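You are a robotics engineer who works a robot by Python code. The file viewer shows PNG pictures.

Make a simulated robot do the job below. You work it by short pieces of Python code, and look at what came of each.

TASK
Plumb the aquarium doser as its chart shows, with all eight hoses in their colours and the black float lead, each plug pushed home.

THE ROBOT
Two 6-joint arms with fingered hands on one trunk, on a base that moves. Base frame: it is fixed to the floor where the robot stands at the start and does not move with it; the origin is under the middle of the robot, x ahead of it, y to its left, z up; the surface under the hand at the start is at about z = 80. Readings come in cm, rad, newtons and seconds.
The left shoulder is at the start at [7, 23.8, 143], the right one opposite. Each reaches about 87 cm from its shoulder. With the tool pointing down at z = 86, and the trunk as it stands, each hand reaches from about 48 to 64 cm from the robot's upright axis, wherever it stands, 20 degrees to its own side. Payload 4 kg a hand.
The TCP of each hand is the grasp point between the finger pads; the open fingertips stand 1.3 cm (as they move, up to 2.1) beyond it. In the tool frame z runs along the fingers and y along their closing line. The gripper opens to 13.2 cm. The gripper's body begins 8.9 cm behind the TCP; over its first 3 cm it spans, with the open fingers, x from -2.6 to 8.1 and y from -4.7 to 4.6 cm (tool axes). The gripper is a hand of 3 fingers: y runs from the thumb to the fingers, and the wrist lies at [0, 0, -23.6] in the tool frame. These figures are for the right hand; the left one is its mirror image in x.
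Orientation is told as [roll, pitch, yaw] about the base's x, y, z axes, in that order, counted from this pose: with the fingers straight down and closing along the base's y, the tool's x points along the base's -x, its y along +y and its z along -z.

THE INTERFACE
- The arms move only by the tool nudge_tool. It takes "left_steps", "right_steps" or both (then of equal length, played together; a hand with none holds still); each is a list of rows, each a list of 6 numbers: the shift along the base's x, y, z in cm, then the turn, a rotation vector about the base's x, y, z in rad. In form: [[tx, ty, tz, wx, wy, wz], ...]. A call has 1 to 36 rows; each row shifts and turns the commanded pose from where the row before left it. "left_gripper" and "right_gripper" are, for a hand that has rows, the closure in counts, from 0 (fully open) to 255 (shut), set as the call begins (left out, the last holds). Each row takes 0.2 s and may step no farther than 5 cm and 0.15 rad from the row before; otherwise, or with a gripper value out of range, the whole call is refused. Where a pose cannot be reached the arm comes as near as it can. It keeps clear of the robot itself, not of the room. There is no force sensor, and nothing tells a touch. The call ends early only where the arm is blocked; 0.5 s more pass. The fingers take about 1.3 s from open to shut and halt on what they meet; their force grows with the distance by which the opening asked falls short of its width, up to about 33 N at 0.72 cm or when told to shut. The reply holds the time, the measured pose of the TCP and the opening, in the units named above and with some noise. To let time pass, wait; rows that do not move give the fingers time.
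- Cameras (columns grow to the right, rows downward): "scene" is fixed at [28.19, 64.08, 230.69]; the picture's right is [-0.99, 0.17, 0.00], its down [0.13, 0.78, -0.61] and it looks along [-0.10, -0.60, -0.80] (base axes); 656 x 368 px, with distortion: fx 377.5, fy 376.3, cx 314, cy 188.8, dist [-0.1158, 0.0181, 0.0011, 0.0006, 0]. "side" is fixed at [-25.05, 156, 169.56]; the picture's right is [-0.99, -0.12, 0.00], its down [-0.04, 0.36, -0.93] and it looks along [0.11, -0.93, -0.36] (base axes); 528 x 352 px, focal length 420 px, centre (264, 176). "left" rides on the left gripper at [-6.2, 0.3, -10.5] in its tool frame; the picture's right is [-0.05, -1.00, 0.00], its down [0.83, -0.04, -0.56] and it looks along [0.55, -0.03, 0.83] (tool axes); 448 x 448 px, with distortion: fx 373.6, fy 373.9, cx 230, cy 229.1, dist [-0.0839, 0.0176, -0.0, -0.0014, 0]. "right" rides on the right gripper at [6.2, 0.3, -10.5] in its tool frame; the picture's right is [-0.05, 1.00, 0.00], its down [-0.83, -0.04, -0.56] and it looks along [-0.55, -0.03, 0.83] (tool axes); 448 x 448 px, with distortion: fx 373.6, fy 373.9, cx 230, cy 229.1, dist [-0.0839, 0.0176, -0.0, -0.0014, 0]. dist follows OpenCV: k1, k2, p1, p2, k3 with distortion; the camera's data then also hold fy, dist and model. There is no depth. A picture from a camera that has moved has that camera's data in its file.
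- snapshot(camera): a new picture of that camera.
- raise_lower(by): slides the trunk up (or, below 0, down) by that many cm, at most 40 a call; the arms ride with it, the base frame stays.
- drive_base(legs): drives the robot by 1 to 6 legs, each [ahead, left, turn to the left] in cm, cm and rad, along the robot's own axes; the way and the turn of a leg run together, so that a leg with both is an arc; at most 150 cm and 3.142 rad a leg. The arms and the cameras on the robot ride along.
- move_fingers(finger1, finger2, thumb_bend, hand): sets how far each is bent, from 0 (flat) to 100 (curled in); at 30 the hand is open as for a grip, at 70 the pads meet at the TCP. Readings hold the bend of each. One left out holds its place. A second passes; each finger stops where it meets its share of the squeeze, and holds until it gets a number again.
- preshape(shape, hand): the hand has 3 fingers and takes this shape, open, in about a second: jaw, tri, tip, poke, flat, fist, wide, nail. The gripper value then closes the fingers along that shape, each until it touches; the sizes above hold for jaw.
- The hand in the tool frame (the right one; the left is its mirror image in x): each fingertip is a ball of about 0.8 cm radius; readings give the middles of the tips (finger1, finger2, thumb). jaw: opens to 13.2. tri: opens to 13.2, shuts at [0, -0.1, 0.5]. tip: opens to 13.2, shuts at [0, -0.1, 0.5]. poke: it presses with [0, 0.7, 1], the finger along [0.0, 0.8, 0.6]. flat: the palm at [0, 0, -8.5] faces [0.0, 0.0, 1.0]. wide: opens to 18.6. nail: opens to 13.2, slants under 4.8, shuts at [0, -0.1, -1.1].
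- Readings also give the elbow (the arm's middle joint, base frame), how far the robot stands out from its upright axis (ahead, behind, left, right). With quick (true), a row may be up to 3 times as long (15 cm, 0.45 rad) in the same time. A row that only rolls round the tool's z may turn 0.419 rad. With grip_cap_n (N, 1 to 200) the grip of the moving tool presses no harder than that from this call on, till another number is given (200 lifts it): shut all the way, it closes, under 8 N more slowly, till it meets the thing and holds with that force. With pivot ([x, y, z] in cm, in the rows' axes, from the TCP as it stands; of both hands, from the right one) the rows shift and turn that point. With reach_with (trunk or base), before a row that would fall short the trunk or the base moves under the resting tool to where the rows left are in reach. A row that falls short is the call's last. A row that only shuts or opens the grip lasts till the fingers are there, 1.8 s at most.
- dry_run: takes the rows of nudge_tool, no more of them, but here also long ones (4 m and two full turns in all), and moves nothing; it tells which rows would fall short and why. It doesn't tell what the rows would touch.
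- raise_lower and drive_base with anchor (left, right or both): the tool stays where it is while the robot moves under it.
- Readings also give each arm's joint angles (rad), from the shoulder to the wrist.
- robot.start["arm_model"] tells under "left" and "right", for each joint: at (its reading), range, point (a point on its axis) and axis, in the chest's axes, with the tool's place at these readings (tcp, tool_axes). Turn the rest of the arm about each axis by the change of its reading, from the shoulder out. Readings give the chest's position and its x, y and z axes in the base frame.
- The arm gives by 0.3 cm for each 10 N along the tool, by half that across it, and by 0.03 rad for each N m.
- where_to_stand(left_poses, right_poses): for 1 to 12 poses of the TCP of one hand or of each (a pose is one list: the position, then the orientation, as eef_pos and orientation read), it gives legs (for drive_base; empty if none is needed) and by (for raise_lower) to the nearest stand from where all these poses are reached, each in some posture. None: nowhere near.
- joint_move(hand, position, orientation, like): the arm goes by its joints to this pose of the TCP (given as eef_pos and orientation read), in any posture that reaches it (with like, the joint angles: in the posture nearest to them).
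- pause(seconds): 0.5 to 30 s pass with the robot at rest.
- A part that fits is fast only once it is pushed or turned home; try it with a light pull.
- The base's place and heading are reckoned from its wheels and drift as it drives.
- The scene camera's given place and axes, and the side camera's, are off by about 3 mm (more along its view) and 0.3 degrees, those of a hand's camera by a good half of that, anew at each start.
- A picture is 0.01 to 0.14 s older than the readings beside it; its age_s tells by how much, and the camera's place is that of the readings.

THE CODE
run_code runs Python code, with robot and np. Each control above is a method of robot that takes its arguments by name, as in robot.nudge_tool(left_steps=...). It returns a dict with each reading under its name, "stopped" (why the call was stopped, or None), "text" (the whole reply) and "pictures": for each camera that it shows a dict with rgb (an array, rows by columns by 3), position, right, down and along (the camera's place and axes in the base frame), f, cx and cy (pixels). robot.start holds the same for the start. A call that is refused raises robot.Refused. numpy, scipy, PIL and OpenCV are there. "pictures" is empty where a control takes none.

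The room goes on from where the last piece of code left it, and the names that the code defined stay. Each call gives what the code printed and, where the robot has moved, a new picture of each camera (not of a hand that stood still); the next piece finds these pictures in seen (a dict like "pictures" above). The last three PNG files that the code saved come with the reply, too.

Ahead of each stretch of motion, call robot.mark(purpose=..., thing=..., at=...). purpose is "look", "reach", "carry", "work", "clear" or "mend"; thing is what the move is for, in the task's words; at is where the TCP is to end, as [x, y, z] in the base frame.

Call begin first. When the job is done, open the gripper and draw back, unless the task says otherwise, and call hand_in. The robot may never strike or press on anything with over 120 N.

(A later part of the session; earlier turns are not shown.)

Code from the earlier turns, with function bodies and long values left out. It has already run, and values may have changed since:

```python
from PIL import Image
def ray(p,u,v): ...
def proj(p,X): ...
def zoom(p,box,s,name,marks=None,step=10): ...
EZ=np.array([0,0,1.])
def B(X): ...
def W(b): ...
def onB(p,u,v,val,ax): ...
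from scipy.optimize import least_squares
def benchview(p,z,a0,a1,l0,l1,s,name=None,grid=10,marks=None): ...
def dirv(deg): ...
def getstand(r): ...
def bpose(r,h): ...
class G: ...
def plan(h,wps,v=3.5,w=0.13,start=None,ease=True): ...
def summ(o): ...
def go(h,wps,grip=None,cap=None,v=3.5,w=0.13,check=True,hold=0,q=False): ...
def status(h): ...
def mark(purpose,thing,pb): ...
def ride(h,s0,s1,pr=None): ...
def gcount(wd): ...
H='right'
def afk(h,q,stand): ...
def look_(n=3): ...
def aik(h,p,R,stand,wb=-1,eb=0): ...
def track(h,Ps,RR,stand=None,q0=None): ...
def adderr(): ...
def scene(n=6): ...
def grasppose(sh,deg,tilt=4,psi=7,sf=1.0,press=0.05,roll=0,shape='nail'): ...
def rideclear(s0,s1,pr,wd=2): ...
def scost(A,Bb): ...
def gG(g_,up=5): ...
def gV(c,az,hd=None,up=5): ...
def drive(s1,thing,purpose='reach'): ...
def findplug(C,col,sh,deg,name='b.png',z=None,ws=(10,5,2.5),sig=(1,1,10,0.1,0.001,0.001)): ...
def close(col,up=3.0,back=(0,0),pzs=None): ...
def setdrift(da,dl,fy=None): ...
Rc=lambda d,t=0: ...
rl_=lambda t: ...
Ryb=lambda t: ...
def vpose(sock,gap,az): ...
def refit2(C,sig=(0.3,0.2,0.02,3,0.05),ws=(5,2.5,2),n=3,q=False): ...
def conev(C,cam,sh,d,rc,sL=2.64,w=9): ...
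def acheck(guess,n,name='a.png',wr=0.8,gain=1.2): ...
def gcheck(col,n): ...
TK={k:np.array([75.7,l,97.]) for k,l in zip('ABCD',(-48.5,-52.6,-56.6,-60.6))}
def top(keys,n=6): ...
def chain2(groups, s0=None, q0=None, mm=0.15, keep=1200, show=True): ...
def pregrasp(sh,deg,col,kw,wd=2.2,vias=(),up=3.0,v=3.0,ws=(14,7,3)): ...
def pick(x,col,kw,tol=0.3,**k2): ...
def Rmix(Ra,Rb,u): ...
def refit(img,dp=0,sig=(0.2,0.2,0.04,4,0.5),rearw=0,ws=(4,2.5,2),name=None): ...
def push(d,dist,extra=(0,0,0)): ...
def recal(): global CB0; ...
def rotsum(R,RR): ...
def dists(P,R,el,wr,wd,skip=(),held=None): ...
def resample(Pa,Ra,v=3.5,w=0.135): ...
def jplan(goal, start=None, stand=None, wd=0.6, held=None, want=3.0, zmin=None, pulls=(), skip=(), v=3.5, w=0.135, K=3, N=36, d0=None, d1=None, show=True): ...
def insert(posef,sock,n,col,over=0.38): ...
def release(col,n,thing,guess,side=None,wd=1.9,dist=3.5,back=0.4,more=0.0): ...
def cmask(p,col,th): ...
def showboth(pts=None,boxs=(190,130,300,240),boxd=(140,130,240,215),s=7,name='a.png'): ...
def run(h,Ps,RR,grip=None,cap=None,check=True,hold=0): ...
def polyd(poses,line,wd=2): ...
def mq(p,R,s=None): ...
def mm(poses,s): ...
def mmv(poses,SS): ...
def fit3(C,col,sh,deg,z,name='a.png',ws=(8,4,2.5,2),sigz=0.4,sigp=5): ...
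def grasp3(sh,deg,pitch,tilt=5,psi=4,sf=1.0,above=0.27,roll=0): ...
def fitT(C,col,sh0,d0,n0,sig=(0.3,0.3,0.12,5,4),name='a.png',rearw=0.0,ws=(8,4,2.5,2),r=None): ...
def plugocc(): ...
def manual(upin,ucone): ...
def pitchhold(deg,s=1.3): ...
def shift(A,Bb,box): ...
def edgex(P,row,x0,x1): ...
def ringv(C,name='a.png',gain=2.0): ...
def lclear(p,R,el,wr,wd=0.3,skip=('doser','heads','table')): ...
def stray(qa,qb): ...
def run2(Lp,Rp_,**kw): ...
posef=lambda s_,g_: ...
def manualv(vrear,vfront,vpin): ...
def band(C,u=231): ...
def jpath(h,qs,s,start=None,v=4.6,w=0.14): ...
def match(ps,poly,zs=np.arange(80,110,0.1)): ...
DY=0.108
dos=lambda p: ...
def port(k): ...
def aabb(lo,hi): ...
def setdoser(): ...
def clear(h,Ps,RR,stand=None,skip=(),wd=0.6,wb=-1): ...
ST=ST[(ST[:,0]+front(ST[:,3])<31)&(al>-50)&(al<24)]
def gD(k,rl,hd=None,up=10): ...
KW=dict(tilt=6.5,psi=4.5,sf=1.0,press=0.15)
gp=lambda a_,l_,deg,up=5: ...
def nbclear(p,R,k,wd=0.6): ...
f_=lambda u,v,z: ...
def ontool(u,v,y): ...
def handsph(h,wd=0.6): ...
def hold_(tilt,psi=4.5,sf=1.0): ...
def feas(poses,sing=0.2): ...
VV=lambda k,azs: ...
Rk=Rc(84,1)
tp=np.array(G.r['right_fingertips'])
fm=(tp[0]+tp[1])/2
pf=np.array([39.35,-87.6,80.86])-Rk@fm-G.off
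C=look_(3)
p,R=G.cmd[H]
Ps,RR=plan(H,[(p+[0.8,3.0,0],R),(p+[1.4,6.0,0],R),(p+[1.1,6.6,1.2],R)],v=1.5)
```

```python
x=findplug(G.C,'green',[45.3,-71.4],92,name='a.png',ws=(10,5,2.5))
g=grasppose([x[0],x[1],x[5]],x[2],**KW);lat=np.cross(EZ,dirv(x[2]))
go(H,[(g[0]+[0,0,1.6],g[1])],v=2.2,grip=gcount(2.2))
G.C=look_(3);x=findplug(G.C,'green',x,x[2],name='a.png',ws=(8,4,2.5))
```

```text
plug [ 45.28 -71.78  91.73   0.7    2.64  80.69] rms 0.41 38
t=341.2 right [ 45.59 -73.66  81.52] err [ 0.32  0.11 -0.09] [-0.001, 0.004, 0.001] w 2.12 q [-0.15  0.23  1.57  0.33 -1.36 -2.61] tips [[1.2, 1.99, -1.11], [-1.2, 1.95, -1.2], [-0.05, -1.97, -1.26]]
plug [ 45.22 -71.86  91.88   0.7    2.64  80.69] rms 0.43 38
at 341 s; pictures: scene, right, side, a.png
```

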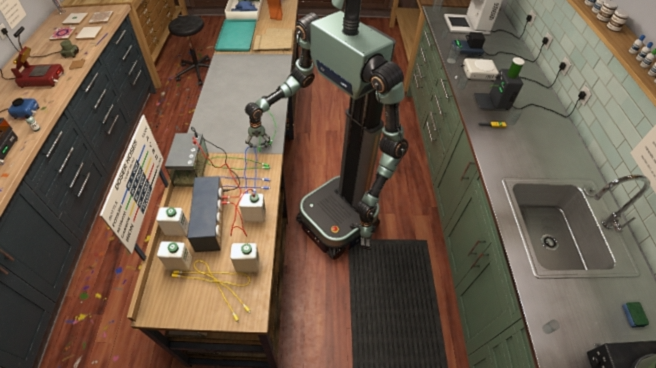

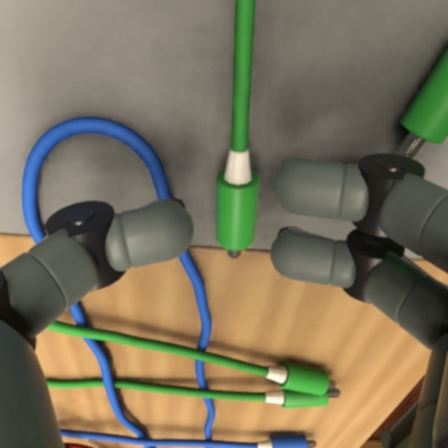

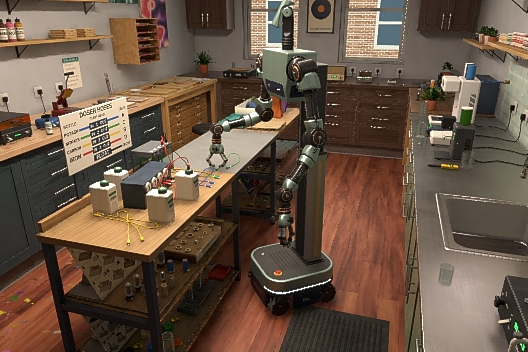

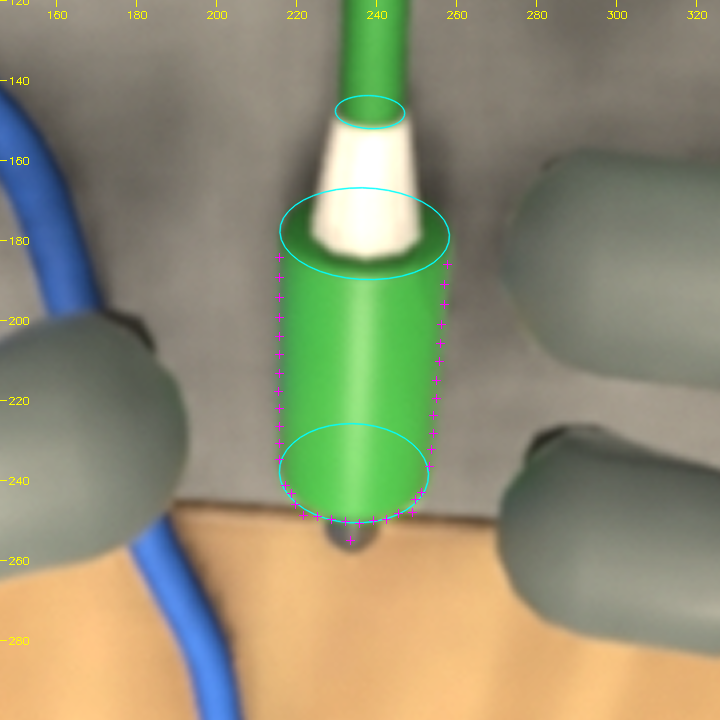

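```python
adderr()
def pick_shift(x,col,kw,shift,wd=1.7):
    # shift>0: toward the fingers; the far tip pushes the plug from just above the hoses
    g=grasppose([x[0],x[1],x[5]],x[2],**kw);lat=np.cross(EZ,dirv(x[2]));sg=np.sign(shift);over=shift+sg*(wd/2-0.3)
    Ps=np.array([g[0]+[0,0,0.7],g[0]+[0,0,0.6]+lat*over*0.6,g[0]+[0,0,0.6]+lat*over,g[0]+[0,0,0.45]+lat*(shift+sg*0.1)])
    run(H,Ps,np.array([g[1]]*4),grip=gcount(wd))
    x2=np.array(x,float);x2[:2]+=lat[:2]*shift;G.C=look_(3);return findplug(G.C,col,x2,x[2],name='b.png',ws=(12,6,3))
def land(x,col,kw,tol=0.3,**k2):
    G.gp=gp_=grasppose([x[0],x[1],x[5]],x[2],**kw)
    go(H,[gp_],v=0.5,w=0.08);G.Cd=look_();G.xd=findplug(G.Cd,col,x,x[2],name=None,z=x[5],ws=(6,3,2));G.imd=G.im
    z=bpose(G.r,H)[0][2];zt=gp_[0][2]+G.off[2];print('z',z,'target',zt)
    if abs(z-zt)<tol and np.linalg.norm(G.xd[:2]-x[:2])<0.45: close(col,**k2);return True
    Image.fromarray(G.imd).save('a.png');return False
x=pick_shift(x,'green',KW,0.65)
ok=land(x,'green',KW)
if ok: recal()
```

```text
plug [ 44.64 -71.94  93.     0.69   2.64  80.69] rms 0.41 38
t=343.0 right [ 44.61 -73.97  79.84] err [ 0.    0.   -0.15] [0.0, 0.003, -0.002] w 1.66 q [-0.16  0.21  1.53  0.32 -1.32 -2.64] tips [[1.2, 1.62, -1.13], [-1.23, 1.65, -1.06], [0.01, -1.77, -1.21]]
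plug [ 44.76 -71.89  92.94   0.7    2.64  80.69] rms 0.33 38
z 79.84 target 79.8395094530806
t=344.1 right [ 44.62 -73.96  79.85] err [ 0.01  0.01 -0.14] [0.0, 0.003, -0.002] w 0.72 q [-0.16  0.21  1.53  0.32 -1.32 -2.64] tips [[1.18, 1.12, -1.17], [-1.21, 1.16, -1.05], [-0.01, -1.27, -1.2]]
t=345.5 right [ 44.75 -73.94  82.88] err [ 0.14  0.04 -0.11] [0.0, 0.003, -0.002] w 0.44 q [-0.18  0.24  1.64  0.34 -1.4  -2.6 ] tips [[1.26, 0.88, -1.12], [-1.22, 1.13, -1.09], [0.0, -1.16, -1.17]]
pick z 79.84475472654029
hold [-0.01  0.07 -0.    1.1  -0.04] rms 0.25 n 22 sh [-2.13 -0.16 -0.61] d [-0.99 -0.06  0.11]
tips s [3.49 1.04 2.12] above [0.12 0.38 0.32] yaw 3.5 tilt 6.5
CB0 -1.4663037947612074
refit2 [-0.   -0.   -0.   -0.25] dpitch 0.2 res -0.03 sh [-2.13 -0.17 -0.61]
tips s [3.49 1.04 2.11] above [0.13 0.38 0.32] yaw 3.7 tilt 6.4
at 345 s; pictures: scene, right, side, b.png, a.png
```

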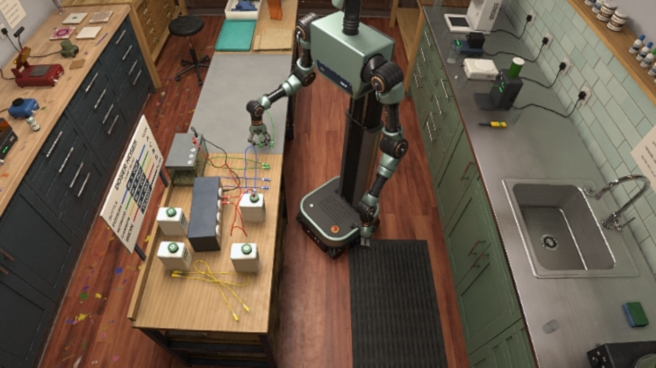

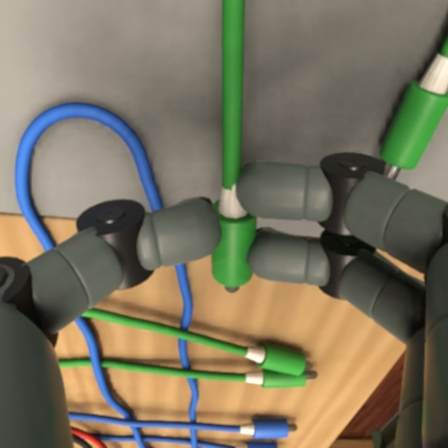

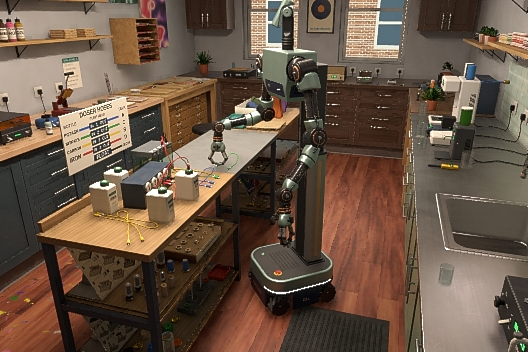

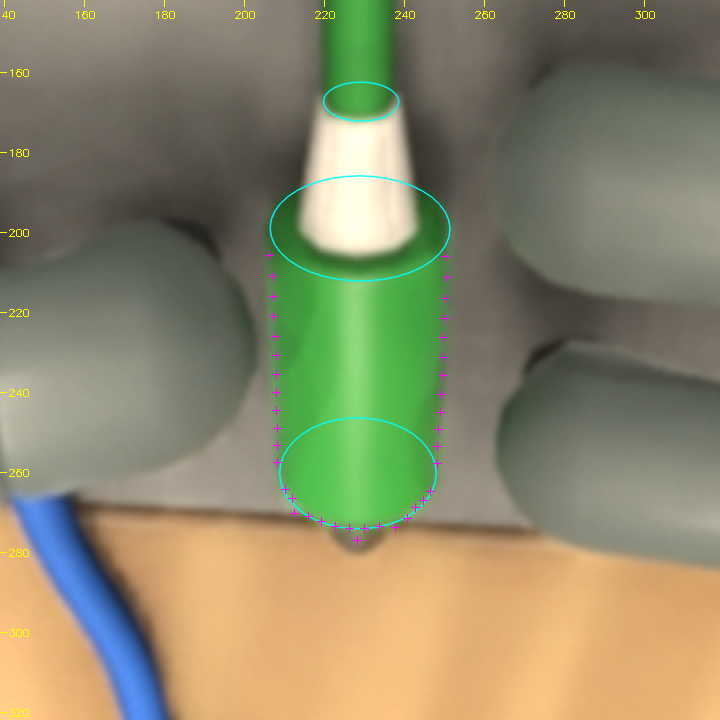

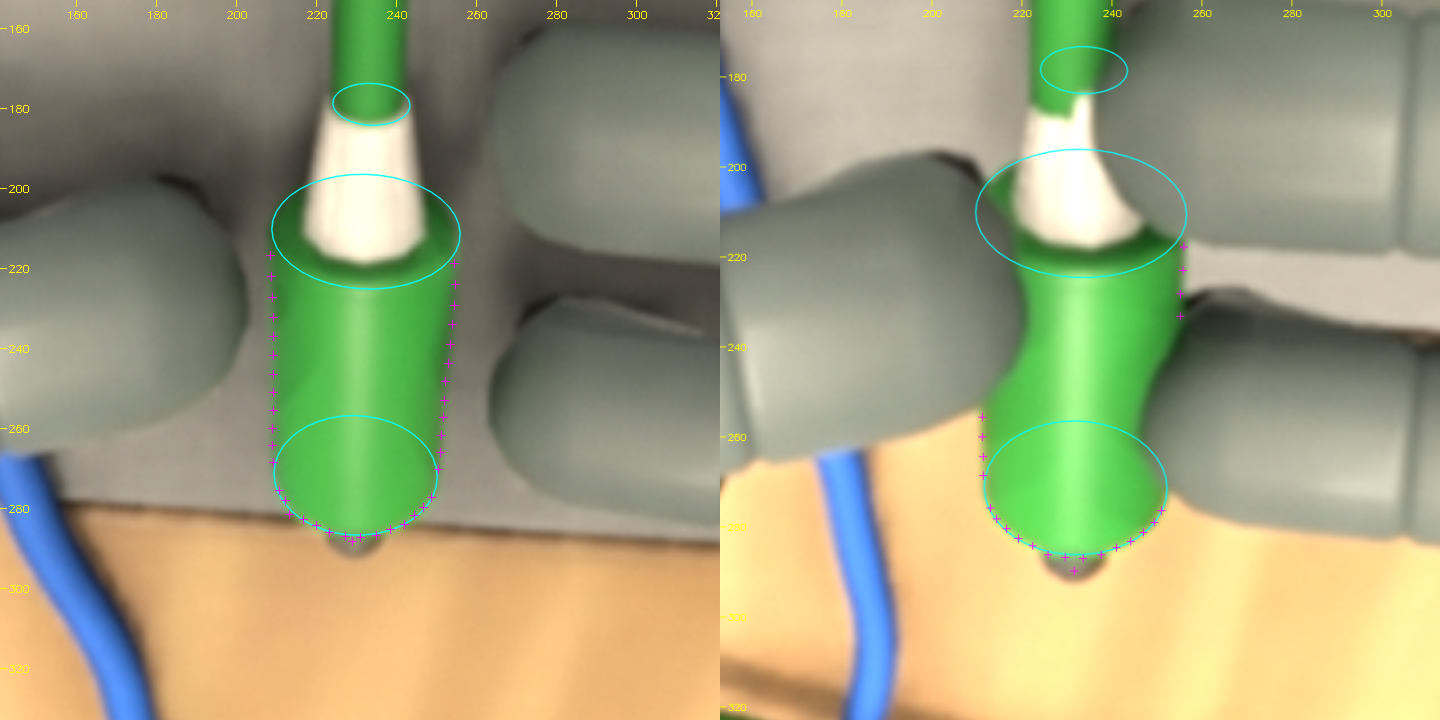

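```python
s0=getstand(G.r);TKo=np.array([0.3,0.2,0])
def cands(poses,sign,n=6,mm=0.2,s0=None):
    s0=getstand(G.r) if s0 is None else s0;M=feas(poses);i=np.where(M>mm)[0];q=aik(H,poses[0][0],poses[0][1],ST[i],-1)[0];k=np.where(q[:,5]*sign>0)[0] if sign else np.arange(len(i));i=i[k];q=q[k]
    if len(i)==0: print('none, best',M.max());return
    c=scost(s0,ST[i])[0]
    for j in np.argsort(c)[:n]: print('  ',ST[i[j]].round(2).tolist(),'M %.2f'%M[i[j]],q[j].round(2).tolist(),'cost %.0f'%c[j])
for az in (135,150,165):
    print(az);cands(gV(TK['C']+G.dr,az,G.hold),-1,4)
```

```text
135
   [-2.0, -55.0, 144.0, 1.2] M 0.20 [-0.13, 0.64, 1.16, -0.68, -1.66, -2.73] cost 45
   [-4.0, -55.0, 144.0, 1.2] M 0.20 [-0.07, 0.65, 1.08, -0.69, -1.6, -2.72] cost 45
   [-6.0, -55.0, 144.0, 1.2] M 0.20 [-0.01, 0.65, 0.97, -0.7, -1.54, -2.72] cost 46
   [-4.0, -61.0, 144.0, 1.3] M 0.20 [-0.03, 0.66, 1.0, -0.64, -1.64, -2.71] cost 46
150
   [-2.0, -58.0, 144.0, 1.2] M 0.22 [-0.26, 0.63, 1.32, -0.78, -1.52, -2.73] cost 44
   [-4.0, -58.0, 144.0, 1.2] M 0.22 [-0.22, 0.65, 1.25, -0.77, -1.47, -2.73] cost 44
   [0.0, -58.0, 144.0, 1.2] M 0.22 [-0.3, 0.61, 1.39, -0.79, -1.56, -2.74] cost 44
   [-6.0, -58.0, 144.0, 1.2] M 0.22 [-0.17, 0.66, 1.17, -0.77, -1.42, -2.73] cost 44
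165
   [-2.0, -55.0, 144.0, 1.1] M 0.27 [-0.41, 0.65, 1.45, -0.92, -1.27, -2.69] cost 42
   [-4.0, -55.0, 144.0, 1.1] M 0.27 [-0.36, 0.67, 1.38, -0.91, -1.22, -2.69] cost 42
   [0.0, -55.0, 144.0, 1.1] M 0.26 [-0.44, 0.63, 1.5, -0.94, -1.3, -2.7] cost 42
   [-2.0, -61.0, 144.0, 1.2] M 0.26 [-0.38, 0.65, 1.42, -0.88, -1.34, -2.71] cost 42
at 345 s; pictures: none, as the robot has not moved
```

```python
s1=np.array([-2.,-58,s0[2],1.2]);az=157
cp=vpose(TK['C']+G.dr,3,az);rp1=(np.array([59.,-46,106.5]),cp[1]);print(mq(*rp1,s1),mq(*cp,s1))
rp=ride(H,s1,s0,rp1);print(rp[0],rideclear(s0,s1,rp,0.6))
Ps,RR=jplan(rp,held=G.hold,d0=[0,-0.1,1])
if G.pm>0.1 and G.pc>1.5:
    mark('carry','green hose to tank port C',cp[0])
    run(H,Ps,RR);status(H);drive(s1,'',None)
    C=look_(5);refit2(C);zoom(C,(0,0,448,448),2,'c.png',step=50,marks=proj(C,W(np.array([TK[k] for k in 'ABCDF'])+G.dr)))
    S=scene(6);benchview(S,80.7,30,92,-115,-20,10,'a.png')
```

```text
([-0.3, 0.2, 1.86, -1.26, -1.66, 3.12], -0.11) ([-0.46, 0.79, 1.56, -0.67, -1.55, -2.73], 0.28)
[ 56.43 -94.28 106.5 ] ({'pI': (3.3, 12, 29)}, 'base front 27.6', 'left hand', array([-35.73, -17.38,  66.11]))
rows 39 minmargin -0.11@38 maxstep 0.29 endq [-0.3   0.2   1.86 -1.26 -1.66  3.12] elbowz 113 {'table': (3.1, 0, 0)} rot 289 of 95 
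   [[45, -74, 83], [45, -74, 86], [45, -75, 89], [47, -77, 93], [50, -79, 97], [52, -81, 100], [53, -84, 102], [54, -87, 103], [55, -91, 105], [56, -94, 106]]
at 345 s; pictures: none, as the robot has not moved
```

```python
def posew(tp,qw,stand,q0=(-0.2,0.5,1.6)):
    f=lambda x:afk(H,np.r_[x,qw],stand)[0]-tp
    o=least_squares(f,q0);q=np.r_[o.x,qw];p,R,_,_=afk(H,q,stand);return (p,R),q
rp1,q=posew(np.array([58.,-46,106.]),[-0.55,-1.6,-2.7],s1);print(q,rp1[1][:,2],rp1[1]@G.hold['d'])
rp=ride(H,s1,s0,rp1);print(rp[0],rideclear(s0,s1,rp,0.6))
Ps,RR=jplan(rp,held=G.hold,d0=[0,-0.1,1])
if G.pm>0.1 and G.pc>1.5:
    mark('carry','green hose to tank port C',cp[0])
    run(H,Ps,RR);status(H);drive(s1,'',None)
    C=look_(5);refit2(C);zoom(C,(0,0,448,448),2,'c.png',step=50,marks=proj(C,W(np.array([TK[k] for k in 'ABCDF'])+G.dr)))
    S=scene(6);benchview(S,80.7,30,92,-115,-20,10,'a.png')
```

```text
[-0.64  0.66  2.28 -0.55 -1.6  -2.7 ] [ 0.87 -0.02 -0.49] [-0.34  0.42 -0.84]
[ 55.56 -93.77 106.  ] ({}, 'base front 27.6', 'left hand', array([-35.73, -17.38,  66.11]))
rows 11 minmargin 0.23@10 maxstep 0.16 endq [-0.64  0.66  2.28 -0.55 -1.6  -2.7 ] elbowz 113 {} rot 72 of 72 
   [[45, -74, 84], [45, -75, 87], [46, -77, 90], [47, -79, 92], [49, -82, 94], [50, -84, 96], [51, -86, 98], [52, -89, 101], [54, -91, 103], [55, -93, 105], [56, -94, 106]]
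t=348.2 right [ 55.83 -93.69 105.78] err [ 0.27  0.07 -0.22] [0.001, 0.003, -0.003] w 0.43 q [-0.54  0.57  2.22 -0.57 -1.57 -2.81] tips [[1.26, 0.88, -1.12], [-1.22, 1.13, -1.09], [0.0, -1.16, -1.17]]
stand [ -1.62 -57.94 143.97   1.19] t 350.7 hand [ 58.58 -46.83 105.9 ]
refit2 [-0.03 -0.03 -0.   -0.84] dpitch 3.6 res 0.01 sh [-2.11 -0.19 -0.71]
tips s [3.38 1.   2.04] above [0.31 0.35 0.36] yaw 4.5 tilt 2.7
at 352 s; pictures: scene, right, left, side, c.png, a.png
```

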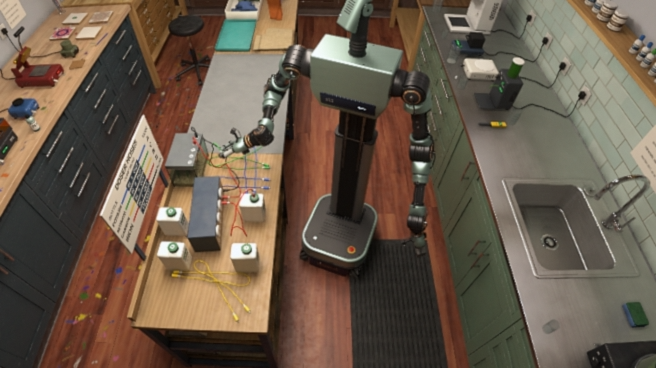

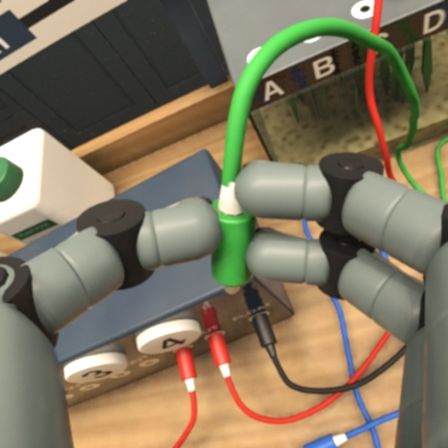

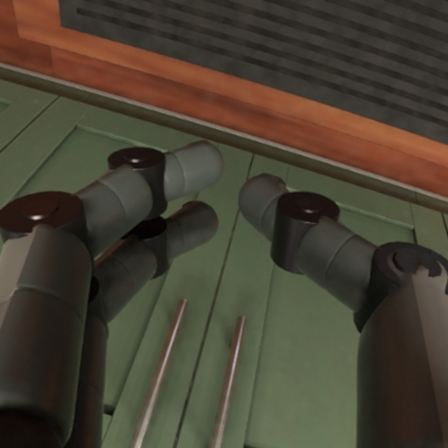

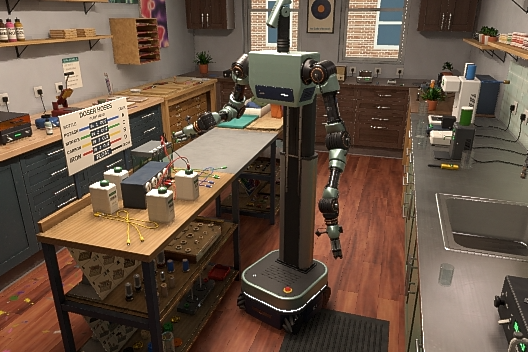

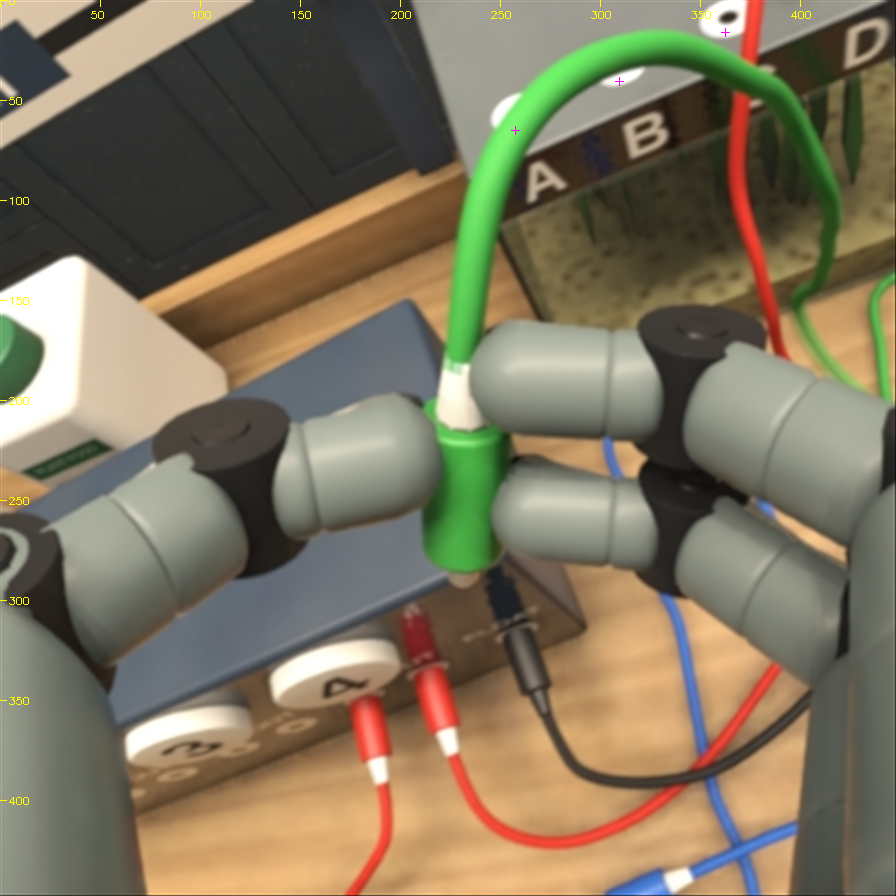

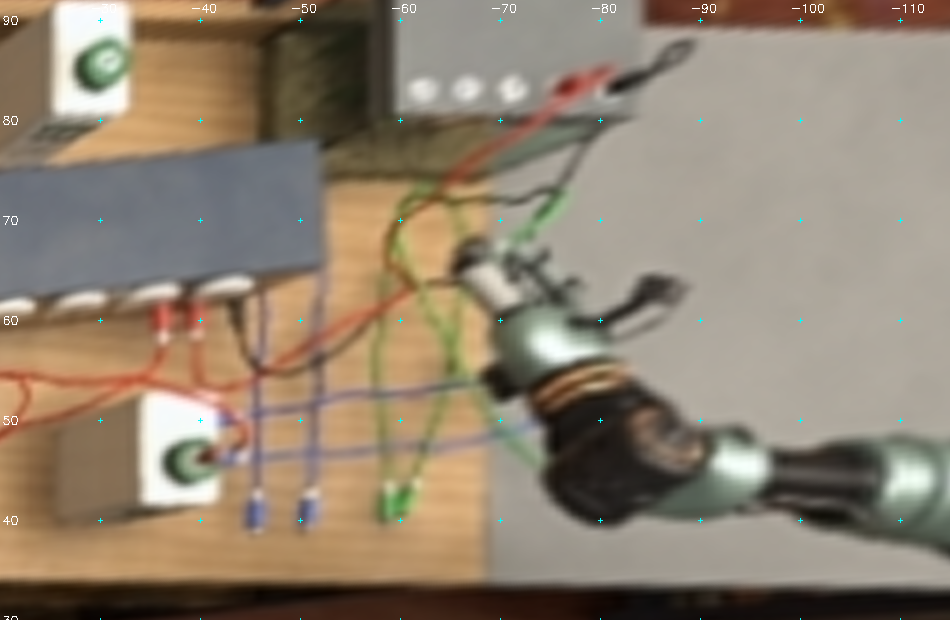

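```python
c_=onB(C,364,8.5,97.05,2);print(c_,c_-TK['C'])
def match2(C,ps,S,poly,ds=np.arange(5,45,0.1)):
    poly=np.array(poly,float);Pd=np.vstack([poly[i]+(poly[i+1]-poly[i])*u for i in range(len(poly)-1) for u in np.linspace(0,1,30)]);out=[]
    for u,v in ps:
        o,w=ray(C,u,v);X=o+np.outer(ds,w);k=B(X)[:,2]>80;X=X[k];uv=proj(S,X-W(G.sd));d=np.linalg.norm(uv[:,None]-Pd[None],axis=2).min(1);i=d.argmin();out.append(np.r_[B(X[i]),d[i]])
    return np.round(out,1)
cs=onB(S,192.3,149.3,97.05,2);G.sd=c_-cs;print('scene offset',G.sd)
print(match2(C,[(377,0),(372,40),(368,90),(378,130),(390,175)],S,[(193,137),(196,142),(199,147),(202,153),(206.5,158),(210,162),(214,166),(219,167),(225,163)]))
zoom(S,(180,118,280,198),10,'a.png')
```

```text
[ 75.51 -58.07  97.05] [-0.19 -1.47  0.05]
scene offset [-0.47 -1.92 -0.  ]
[[ 71.7 -57.4 100.3   0. ]
 [ 70.9 -56.7  98.3   0.1]
 [ 69.7 -55.7  95.6   0.1]
 [ 68.6 -55.9  92.4   0.1]
 [ 67.1 -56.1  88.1   0. ]]
at 352 s; pictures: a.png
```

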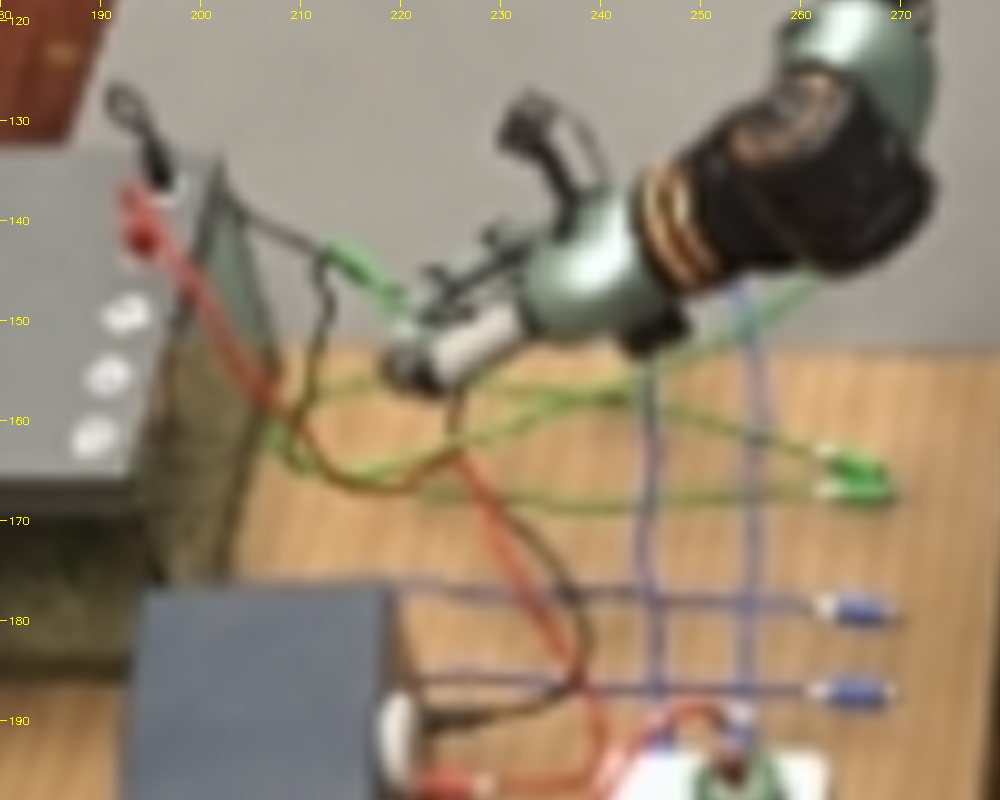

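```python
setdrift(-0.2,-1.45,DY-0.022);G.off=np.array([0.0,0.0,0.0])
cS=TK['C']+G.dr+[0,0,0.05];az=157
pA=vpose(cS+[-1.2,7.5,0],2.2,az-4);pB=vpose(cS+[-0.3,4.5,0],1.4,az-2);pC=vpose(cS,1.2,az)
print([mq(*p_) for p_ in (pA,pB,pC)])
P1=jplan(pA,held=G.hold,skip=('pD','rD','pF'),d1=[1,-0.8,-0.5])
P2=plan(H,[pB,pC],v=1.6,start=pA,ease=False)
Ps=np.vstack([P1[0],P2[0]]);RR=np.concatenate([P1[1],P2[1]]);o=track(H,Ps,RR);print(summ(o),clear(H,Ps,RR,skip=('pD','rD','pF')))
if G.pm>0.08 and G.pc>1.0:
    run(H,Ps,RR);status(H);G.errs=[];adderr()
    C,sk=acheck(cS,EZ);zoom(C,(0,0,448,448),2,'c.png',step=50)
```

```text
[([-0.12, 0.53, 1.35, -0.98, -1.54, -2.89], 0.11), ([-0.21, 0.59, 1.36, -0.92, -1.49, -2.82], 0.18), ([-0.36, 0.68, 1.41, -0.85, -1.47, -2.72], 0.28)]
rows 7 minmargin 0.10@4 maxstep 0.19 endq [-0.12  0.53  1.35 -0.98 -1.54 -2.89] elbowz 116 {'pI': (3.0, 4, 29), 'tank': (3.5, 6, 1)} rot 42 of 40 
   [[60, -47, 106], [63, -47, 106], [66, -48, 105], [68, -48, 106], [71, -48, 104], [74, -50, 103], [75, -51, 102]]
rows 12 minmargin 0.10@4 maxstep 0.19 endq [-0.36  0.68  1.41 -0.85 -1.47 -2.72] elbowz 116 {'tank': (2.5, 11, 1), 'pI': (3.0, 4, 29), 'doser': (3.91, 7, 48)}
t=355.1 right [ 75.86 -57.96 101.15] err [-0.37  0.43 -0.18] [-0.004, -0.002, -0.007] w 0.42 q [-0.25  0.6   1.34 -0.94 -1.45 -2.8 ] tips [[1.18, 0.93, -1.17], [-1.22, 1.13, -1.09], [0.0, -1.16, -1.17]]
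refit2 [-0.   -0.   -0.    0.18] dpitch 0.7 res -0.00 sh [-2.1  -0.19 -0.73]
tips s [3.37 0.99 2.03] above [0.33 0.34 0.36] yaw 4.4 tilt 2.1
ring [ 74.96 -57.69  97.05   0.98] by radius [ 74.99 -57.71  97.01] res 0.04 n 42
gap 1.06 miss [0.11 0.1  0.  ]
at 355 s; pictures: scene, right, side, a.png, c.png
```

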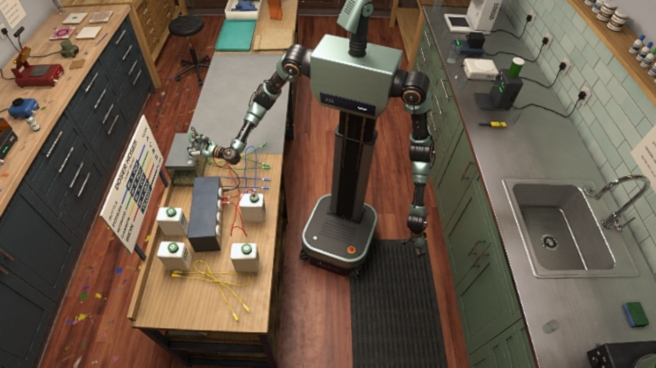

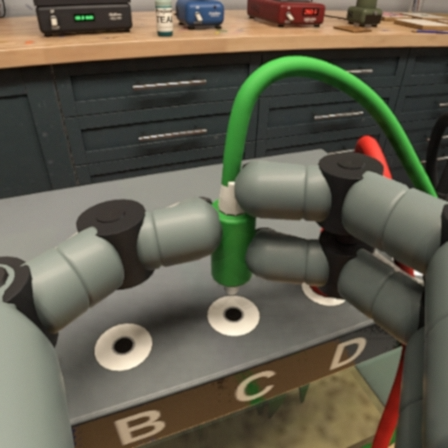

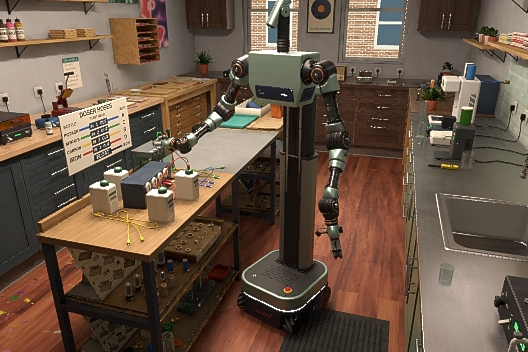

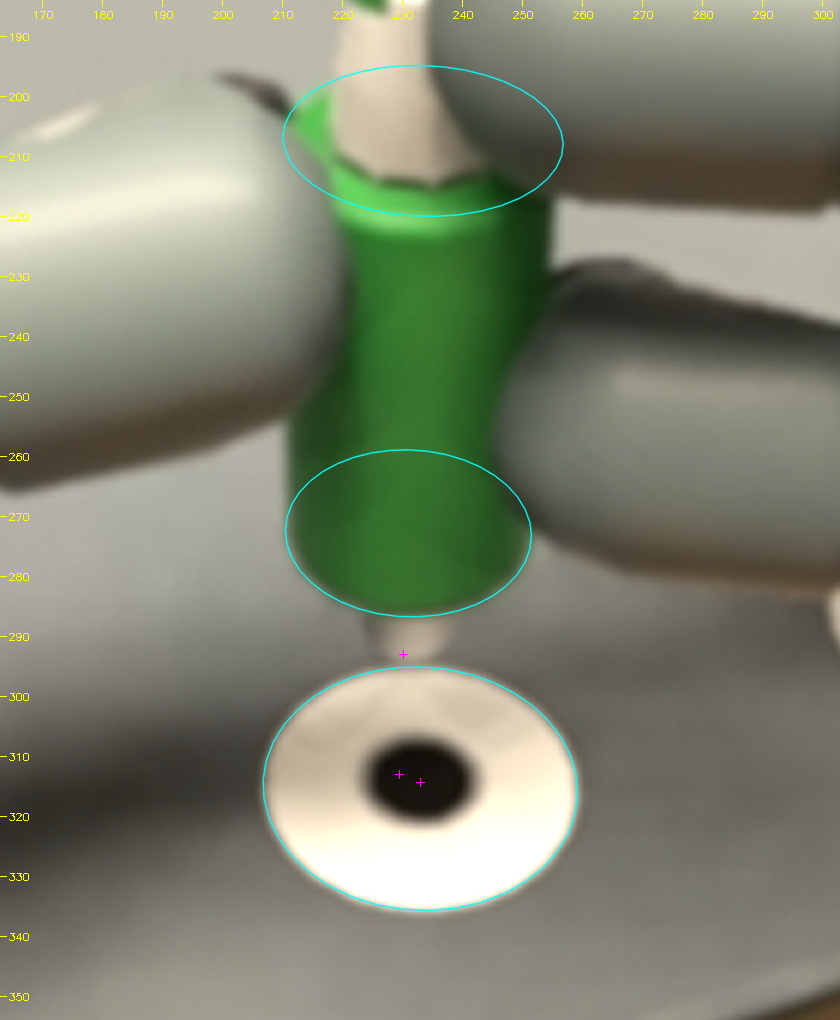

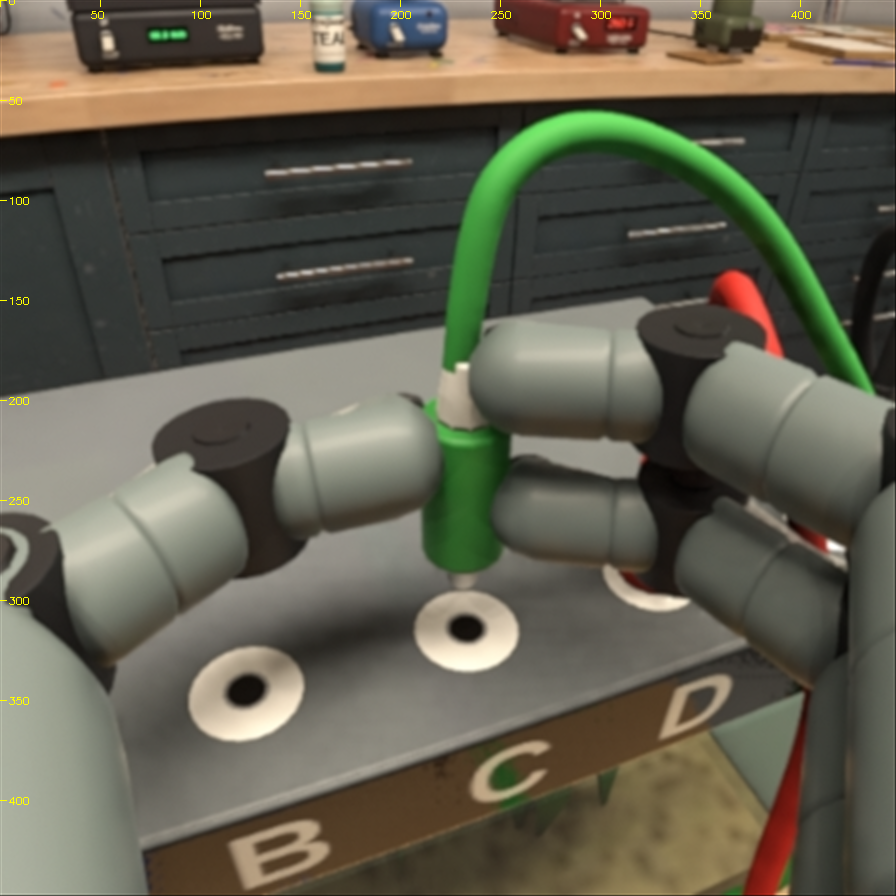

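```python
posef=lambda s_,g_:vpose(s_,g_,157)
mark('work','green hose into tank port C',posef(sk,-1.0)[0])
go(H,[posef(sk,0.55)],v=0.6,q=True)
C,sk2=insert(posef,sk,EZ,'green')
```

```text
t=356.7 right [ 75.87 -58.04  99.58] err [-0.21  0.44 -0.14] [-0.002, 0.001, 0.001] w 0.42 q [-0.22  0.57  1.27 -0.99 -1.42 -2.76] tips [[1.18, 0.93, -1.17], [-1.22, 1.13, -1.09], [0.0, -1.16, -1.17]]
refit2 [ 0.01  0.02 -0.    0.71] dpitch 0.6 res -0.00 sh [-2.1  -0.17 -0.74]
tips s [3.36 0.97 2.05] above [0.35 0.33 0.37] yaw 3.6 tilt 1.4
ring [ 74.73 -57.63  97.02   0.96] by radius [ 74.9  -57.71  96.84] res 0.08 n 33
gap -0.41 miss [ 0.09 -0.03  0.  ]
t=357.7 right [ 75.9  -58.12  98.92] err [-0.13  0.35  0.17] [-0.004, -0.002, 0.005] w 0.42 q [-0.2   0.55  1.23 -1.01 -1.4  -2.74] tips [[1.19, 0.98, -1.1], [-1.22, 1.13, -1.09], [0.0, -1.16, -1.17]]
refit2 [-0.02  0.04 -0.    0.24] dpitch 0.5 res 0.00 sh [-2.08 -0.14 -0.75]
tips s [3.34 0.94 2.03] above [0.3  0.33 0.37] yaw 3.4 tilt 1.0
ring [ 74.97 -57.8   96.44   1.  ] gap 0.004 lat 0.023 r 0.682 yaw -1.3 rms 0.26
at 358 s; pictures: scene, right, side, b.png, a.png
```

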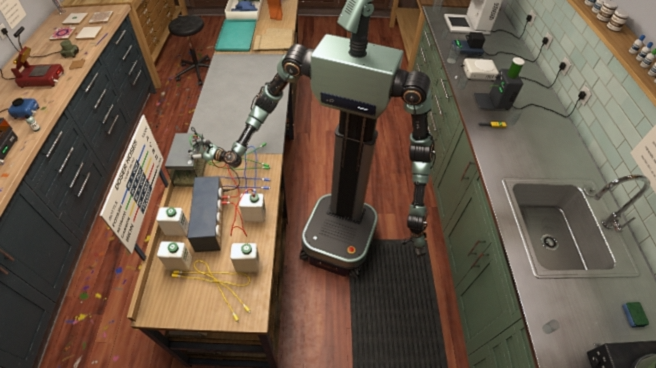

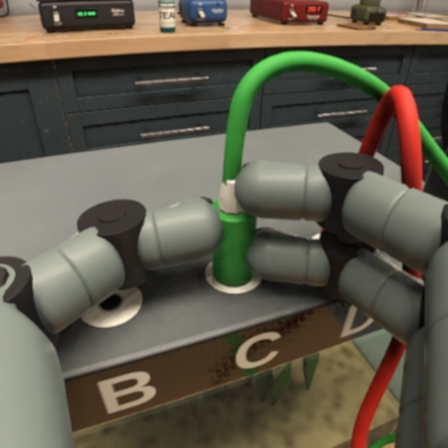

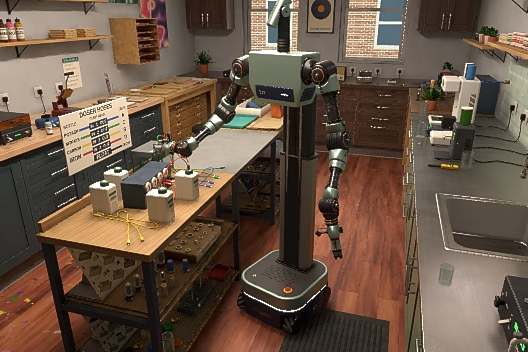

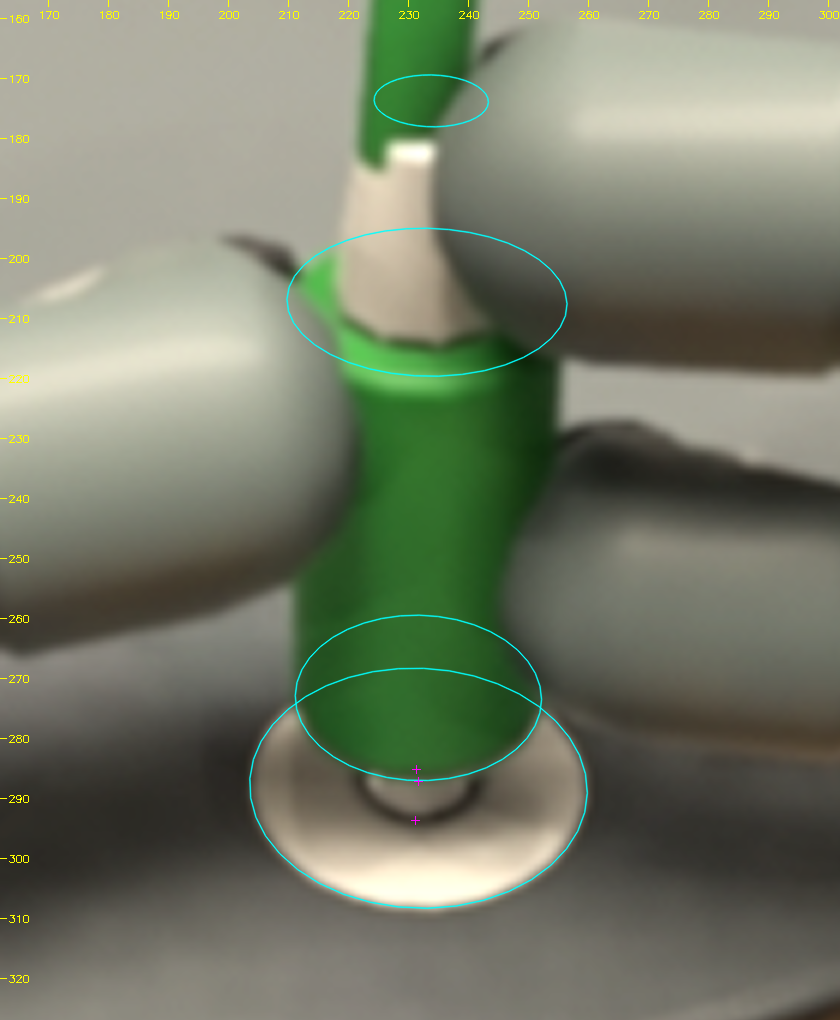

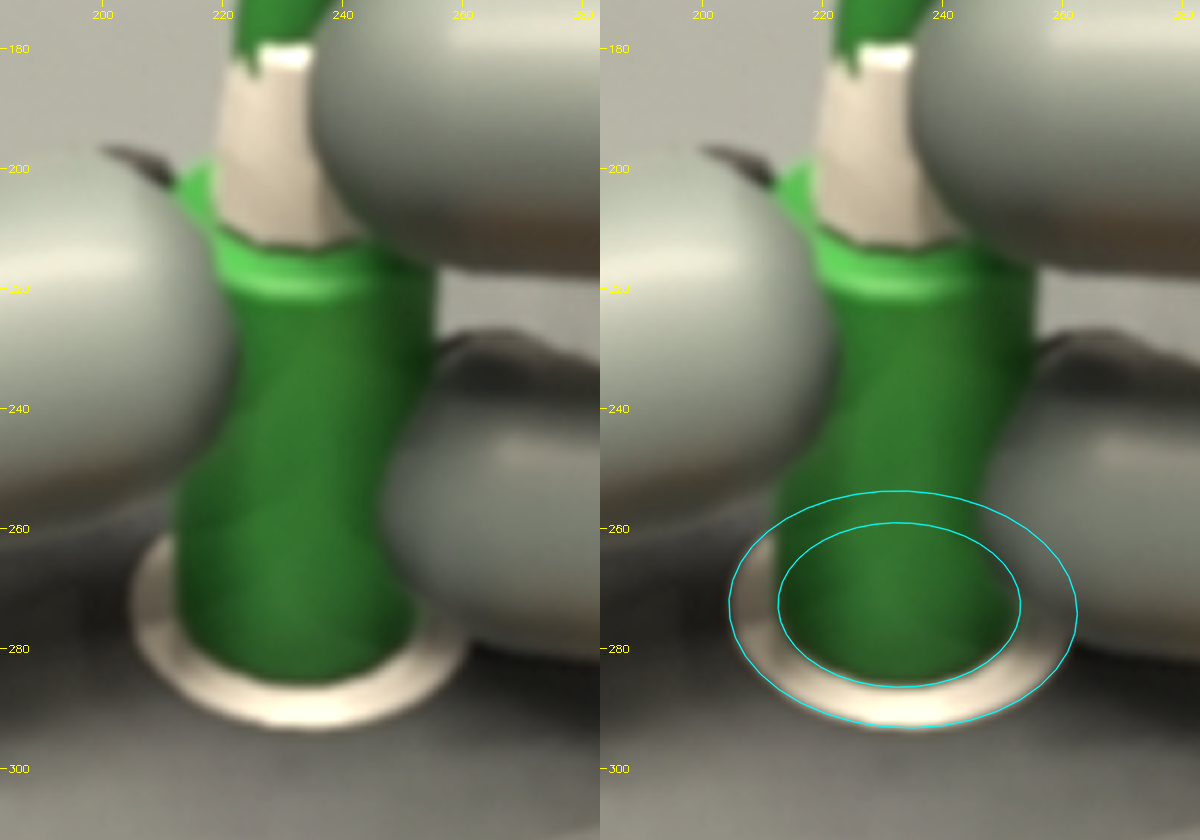

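```python
C=release('green',EZ,'green hose in tank port C',sk2,dist=5.0)
S=scene(8);benchview(S,80.7,30,92,-115,28,8,'b.png')
```

```text
t=359.4 right [ 71.23 -56.17  99.2 ] err [-0.22  0.31 -0.13] [-0.002, 0.003, 0.005] w 2.0 q [-0.24  0.47  1.36 -1.07 -1.48 -2.8 ] tips [[1.26, 1.71, -1.08], [-1.24, 1.78, -1.09], [-0.05, -1.96, -1.14]]
ring [ 75.   -57.74  96.88   0.99] gap 0.034 lat 0.005 r 0.682 yaw 0.0 rms 0.14
at 359 s; pictures: scene, right, side, a.png, b.png
```

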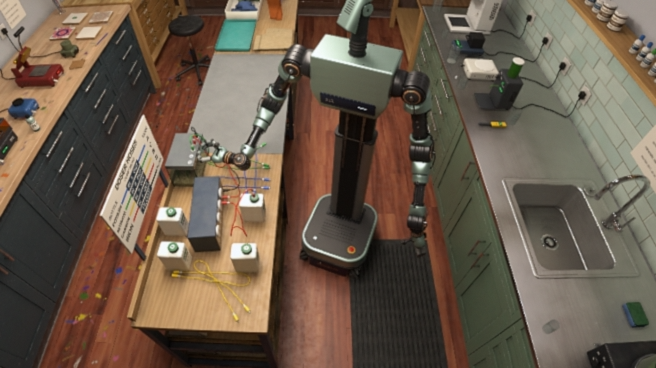

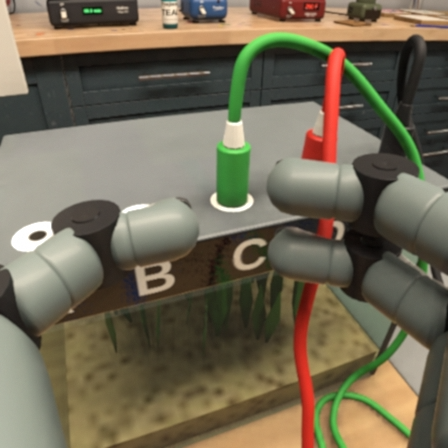

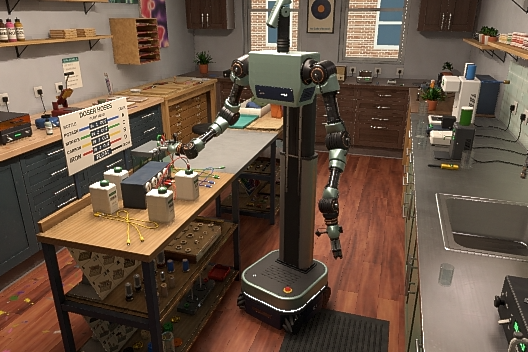

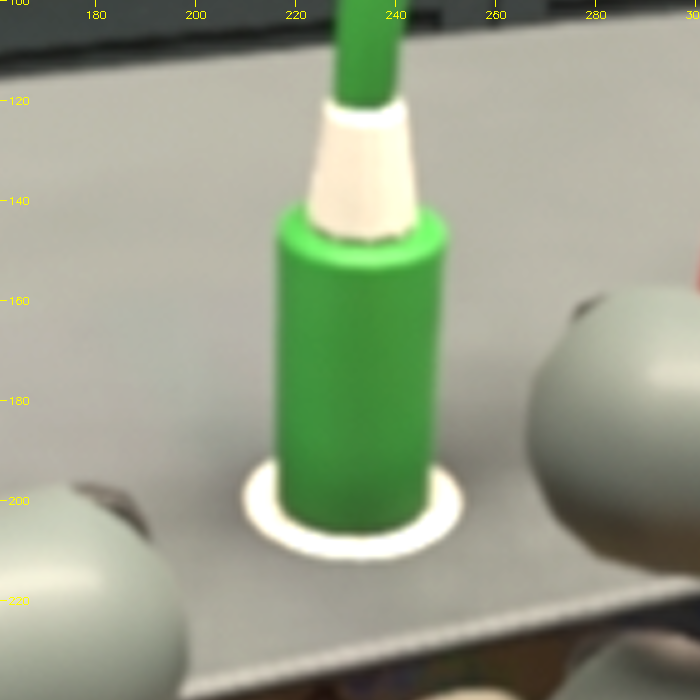

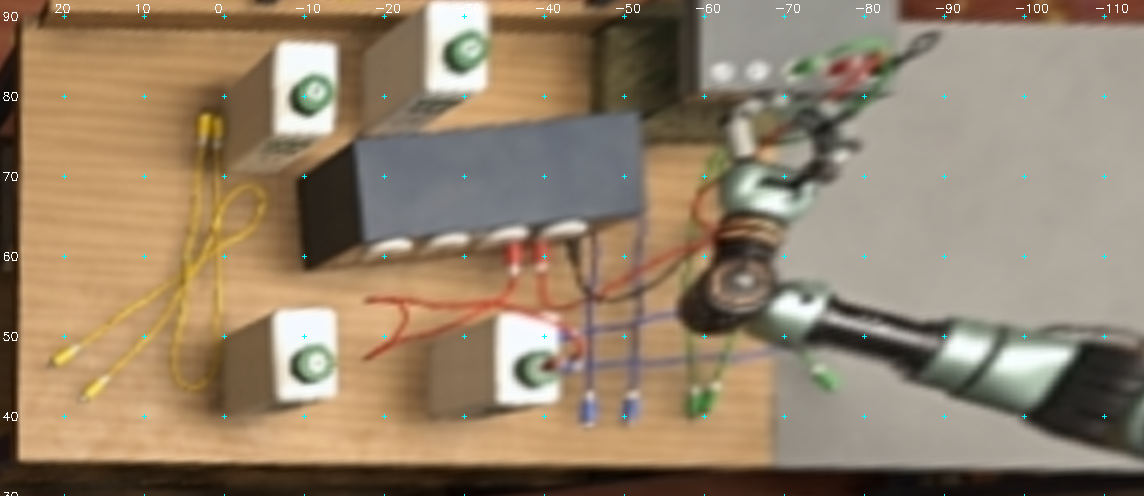

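```python
setdrift(-0.6,-1.1,DY-0.022);G.sd=np.array([-0.9,-1.55,0])
benchview(S,80.6,34,84,-14,28,20,'a.png',grid=5)
KW4=dict(tilt=4.5,psi=4.5,sf=1.2,press=0.15)
g=grasppose([45.8,19.5,80.7],125,**KW4)
for pe in ((24,26,90),(28,32,90),(22,20,92)):
    print(pe);pull=(np.array(pe,float),Rc(135,10));M=feas(gG(g,5)+[pull]);Mo=feas(gD('out3',13,hold_(4),up=8));q=aik(H,g[0],g[1],ST,-1)[0]
    for nm,m in (('pick+pull',M),('all',np.minimum(M,Mo))):
        m=np.where(q[:,5]<0,m,-1);i=np.argsort(-m)[:3];print(nm,[(ST[j].round(2).tolist(),round(float(m[j]),2)) for j in i])
cands(gD('out3',13,hold_(4),up=8),0,5,s0=np.array([0,-15,144,1.4]))
```

```text
(24, 26, 90)
pick+pull [([-8.0, -1.0, 144.0, 1.4], 0.37), ([-2.0, -19.0, 144.0, 1.6], 0.37), ([-2.0, -22.0, 144.0, 1.6], 0.37)]
all [([-14.0, 11.0, 134.0, 1.0], -0.05), ([-14.0, -19.0, 129.0, 0.9], -0.05), ([-14.0, -16.0, 119.0, 0.7], -0.05)]
(28, 32, 90)
pick+pull [([-2.0, -16.0, 144.0, 1.6], 0.49), ([-2.0, -19.0, 144.0, 1.6], 0.46), ([-2.0, -7.0, 149.0, 1.6], 0.45)]
all [([-12.0, -19.0, 139.0, 1.1], -0.05), ([-8.0, -7.0, 144.0, 1.2], -0.05), ([-8.0, -1.0, 144.0, 1.2], -0.05)]
(22, 20, 92)
pick+pull [([-8.0, -7.0, 144.0, 1.4], 0.32), ([-2.0, -28.0, 144.0, 1.6], 0.31), ([-2.0, -25.0, 144.0, 1.6], 0.31)]
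all [([-14.0, -10.0, 139.0, 1.1], -0.05), ([-14.0, -7.0, 139.0, 1.1], -0.05), ([-14.0, -7.0, 139.0, 1.0], -0.05)]
   [0.0, -28.0, 144.0, 1.0] M 0.27 [-0.43, 0.75, 1.65, 0.54, -1.34, -0.62] cost 37
   [-2.0, -28.0, 144.0, 1.0] M 0.26 [-0.38, 0.77, 1.59, 0.57, -1.33, -0.67] cost 37
   [2.0, -28.0, 144.0, 1.0] M 0.28 [-0.47, 0.73, 1.71, 0.51, -1.35, -0.59] cost 37
   [-4.0, -28.0, 144.0, 1.0] M 0.27 [-0.33, 0.78, 1.53, 0.59, -1.32, -0.71] cost 38
   [-6.0, -28.0, 144.0, 1.0] M 0.28 [-0.28, 0.78, 1.46, 0.6, -1.31, -0.76] cost 38
at 359 s; pictures: a.png
```

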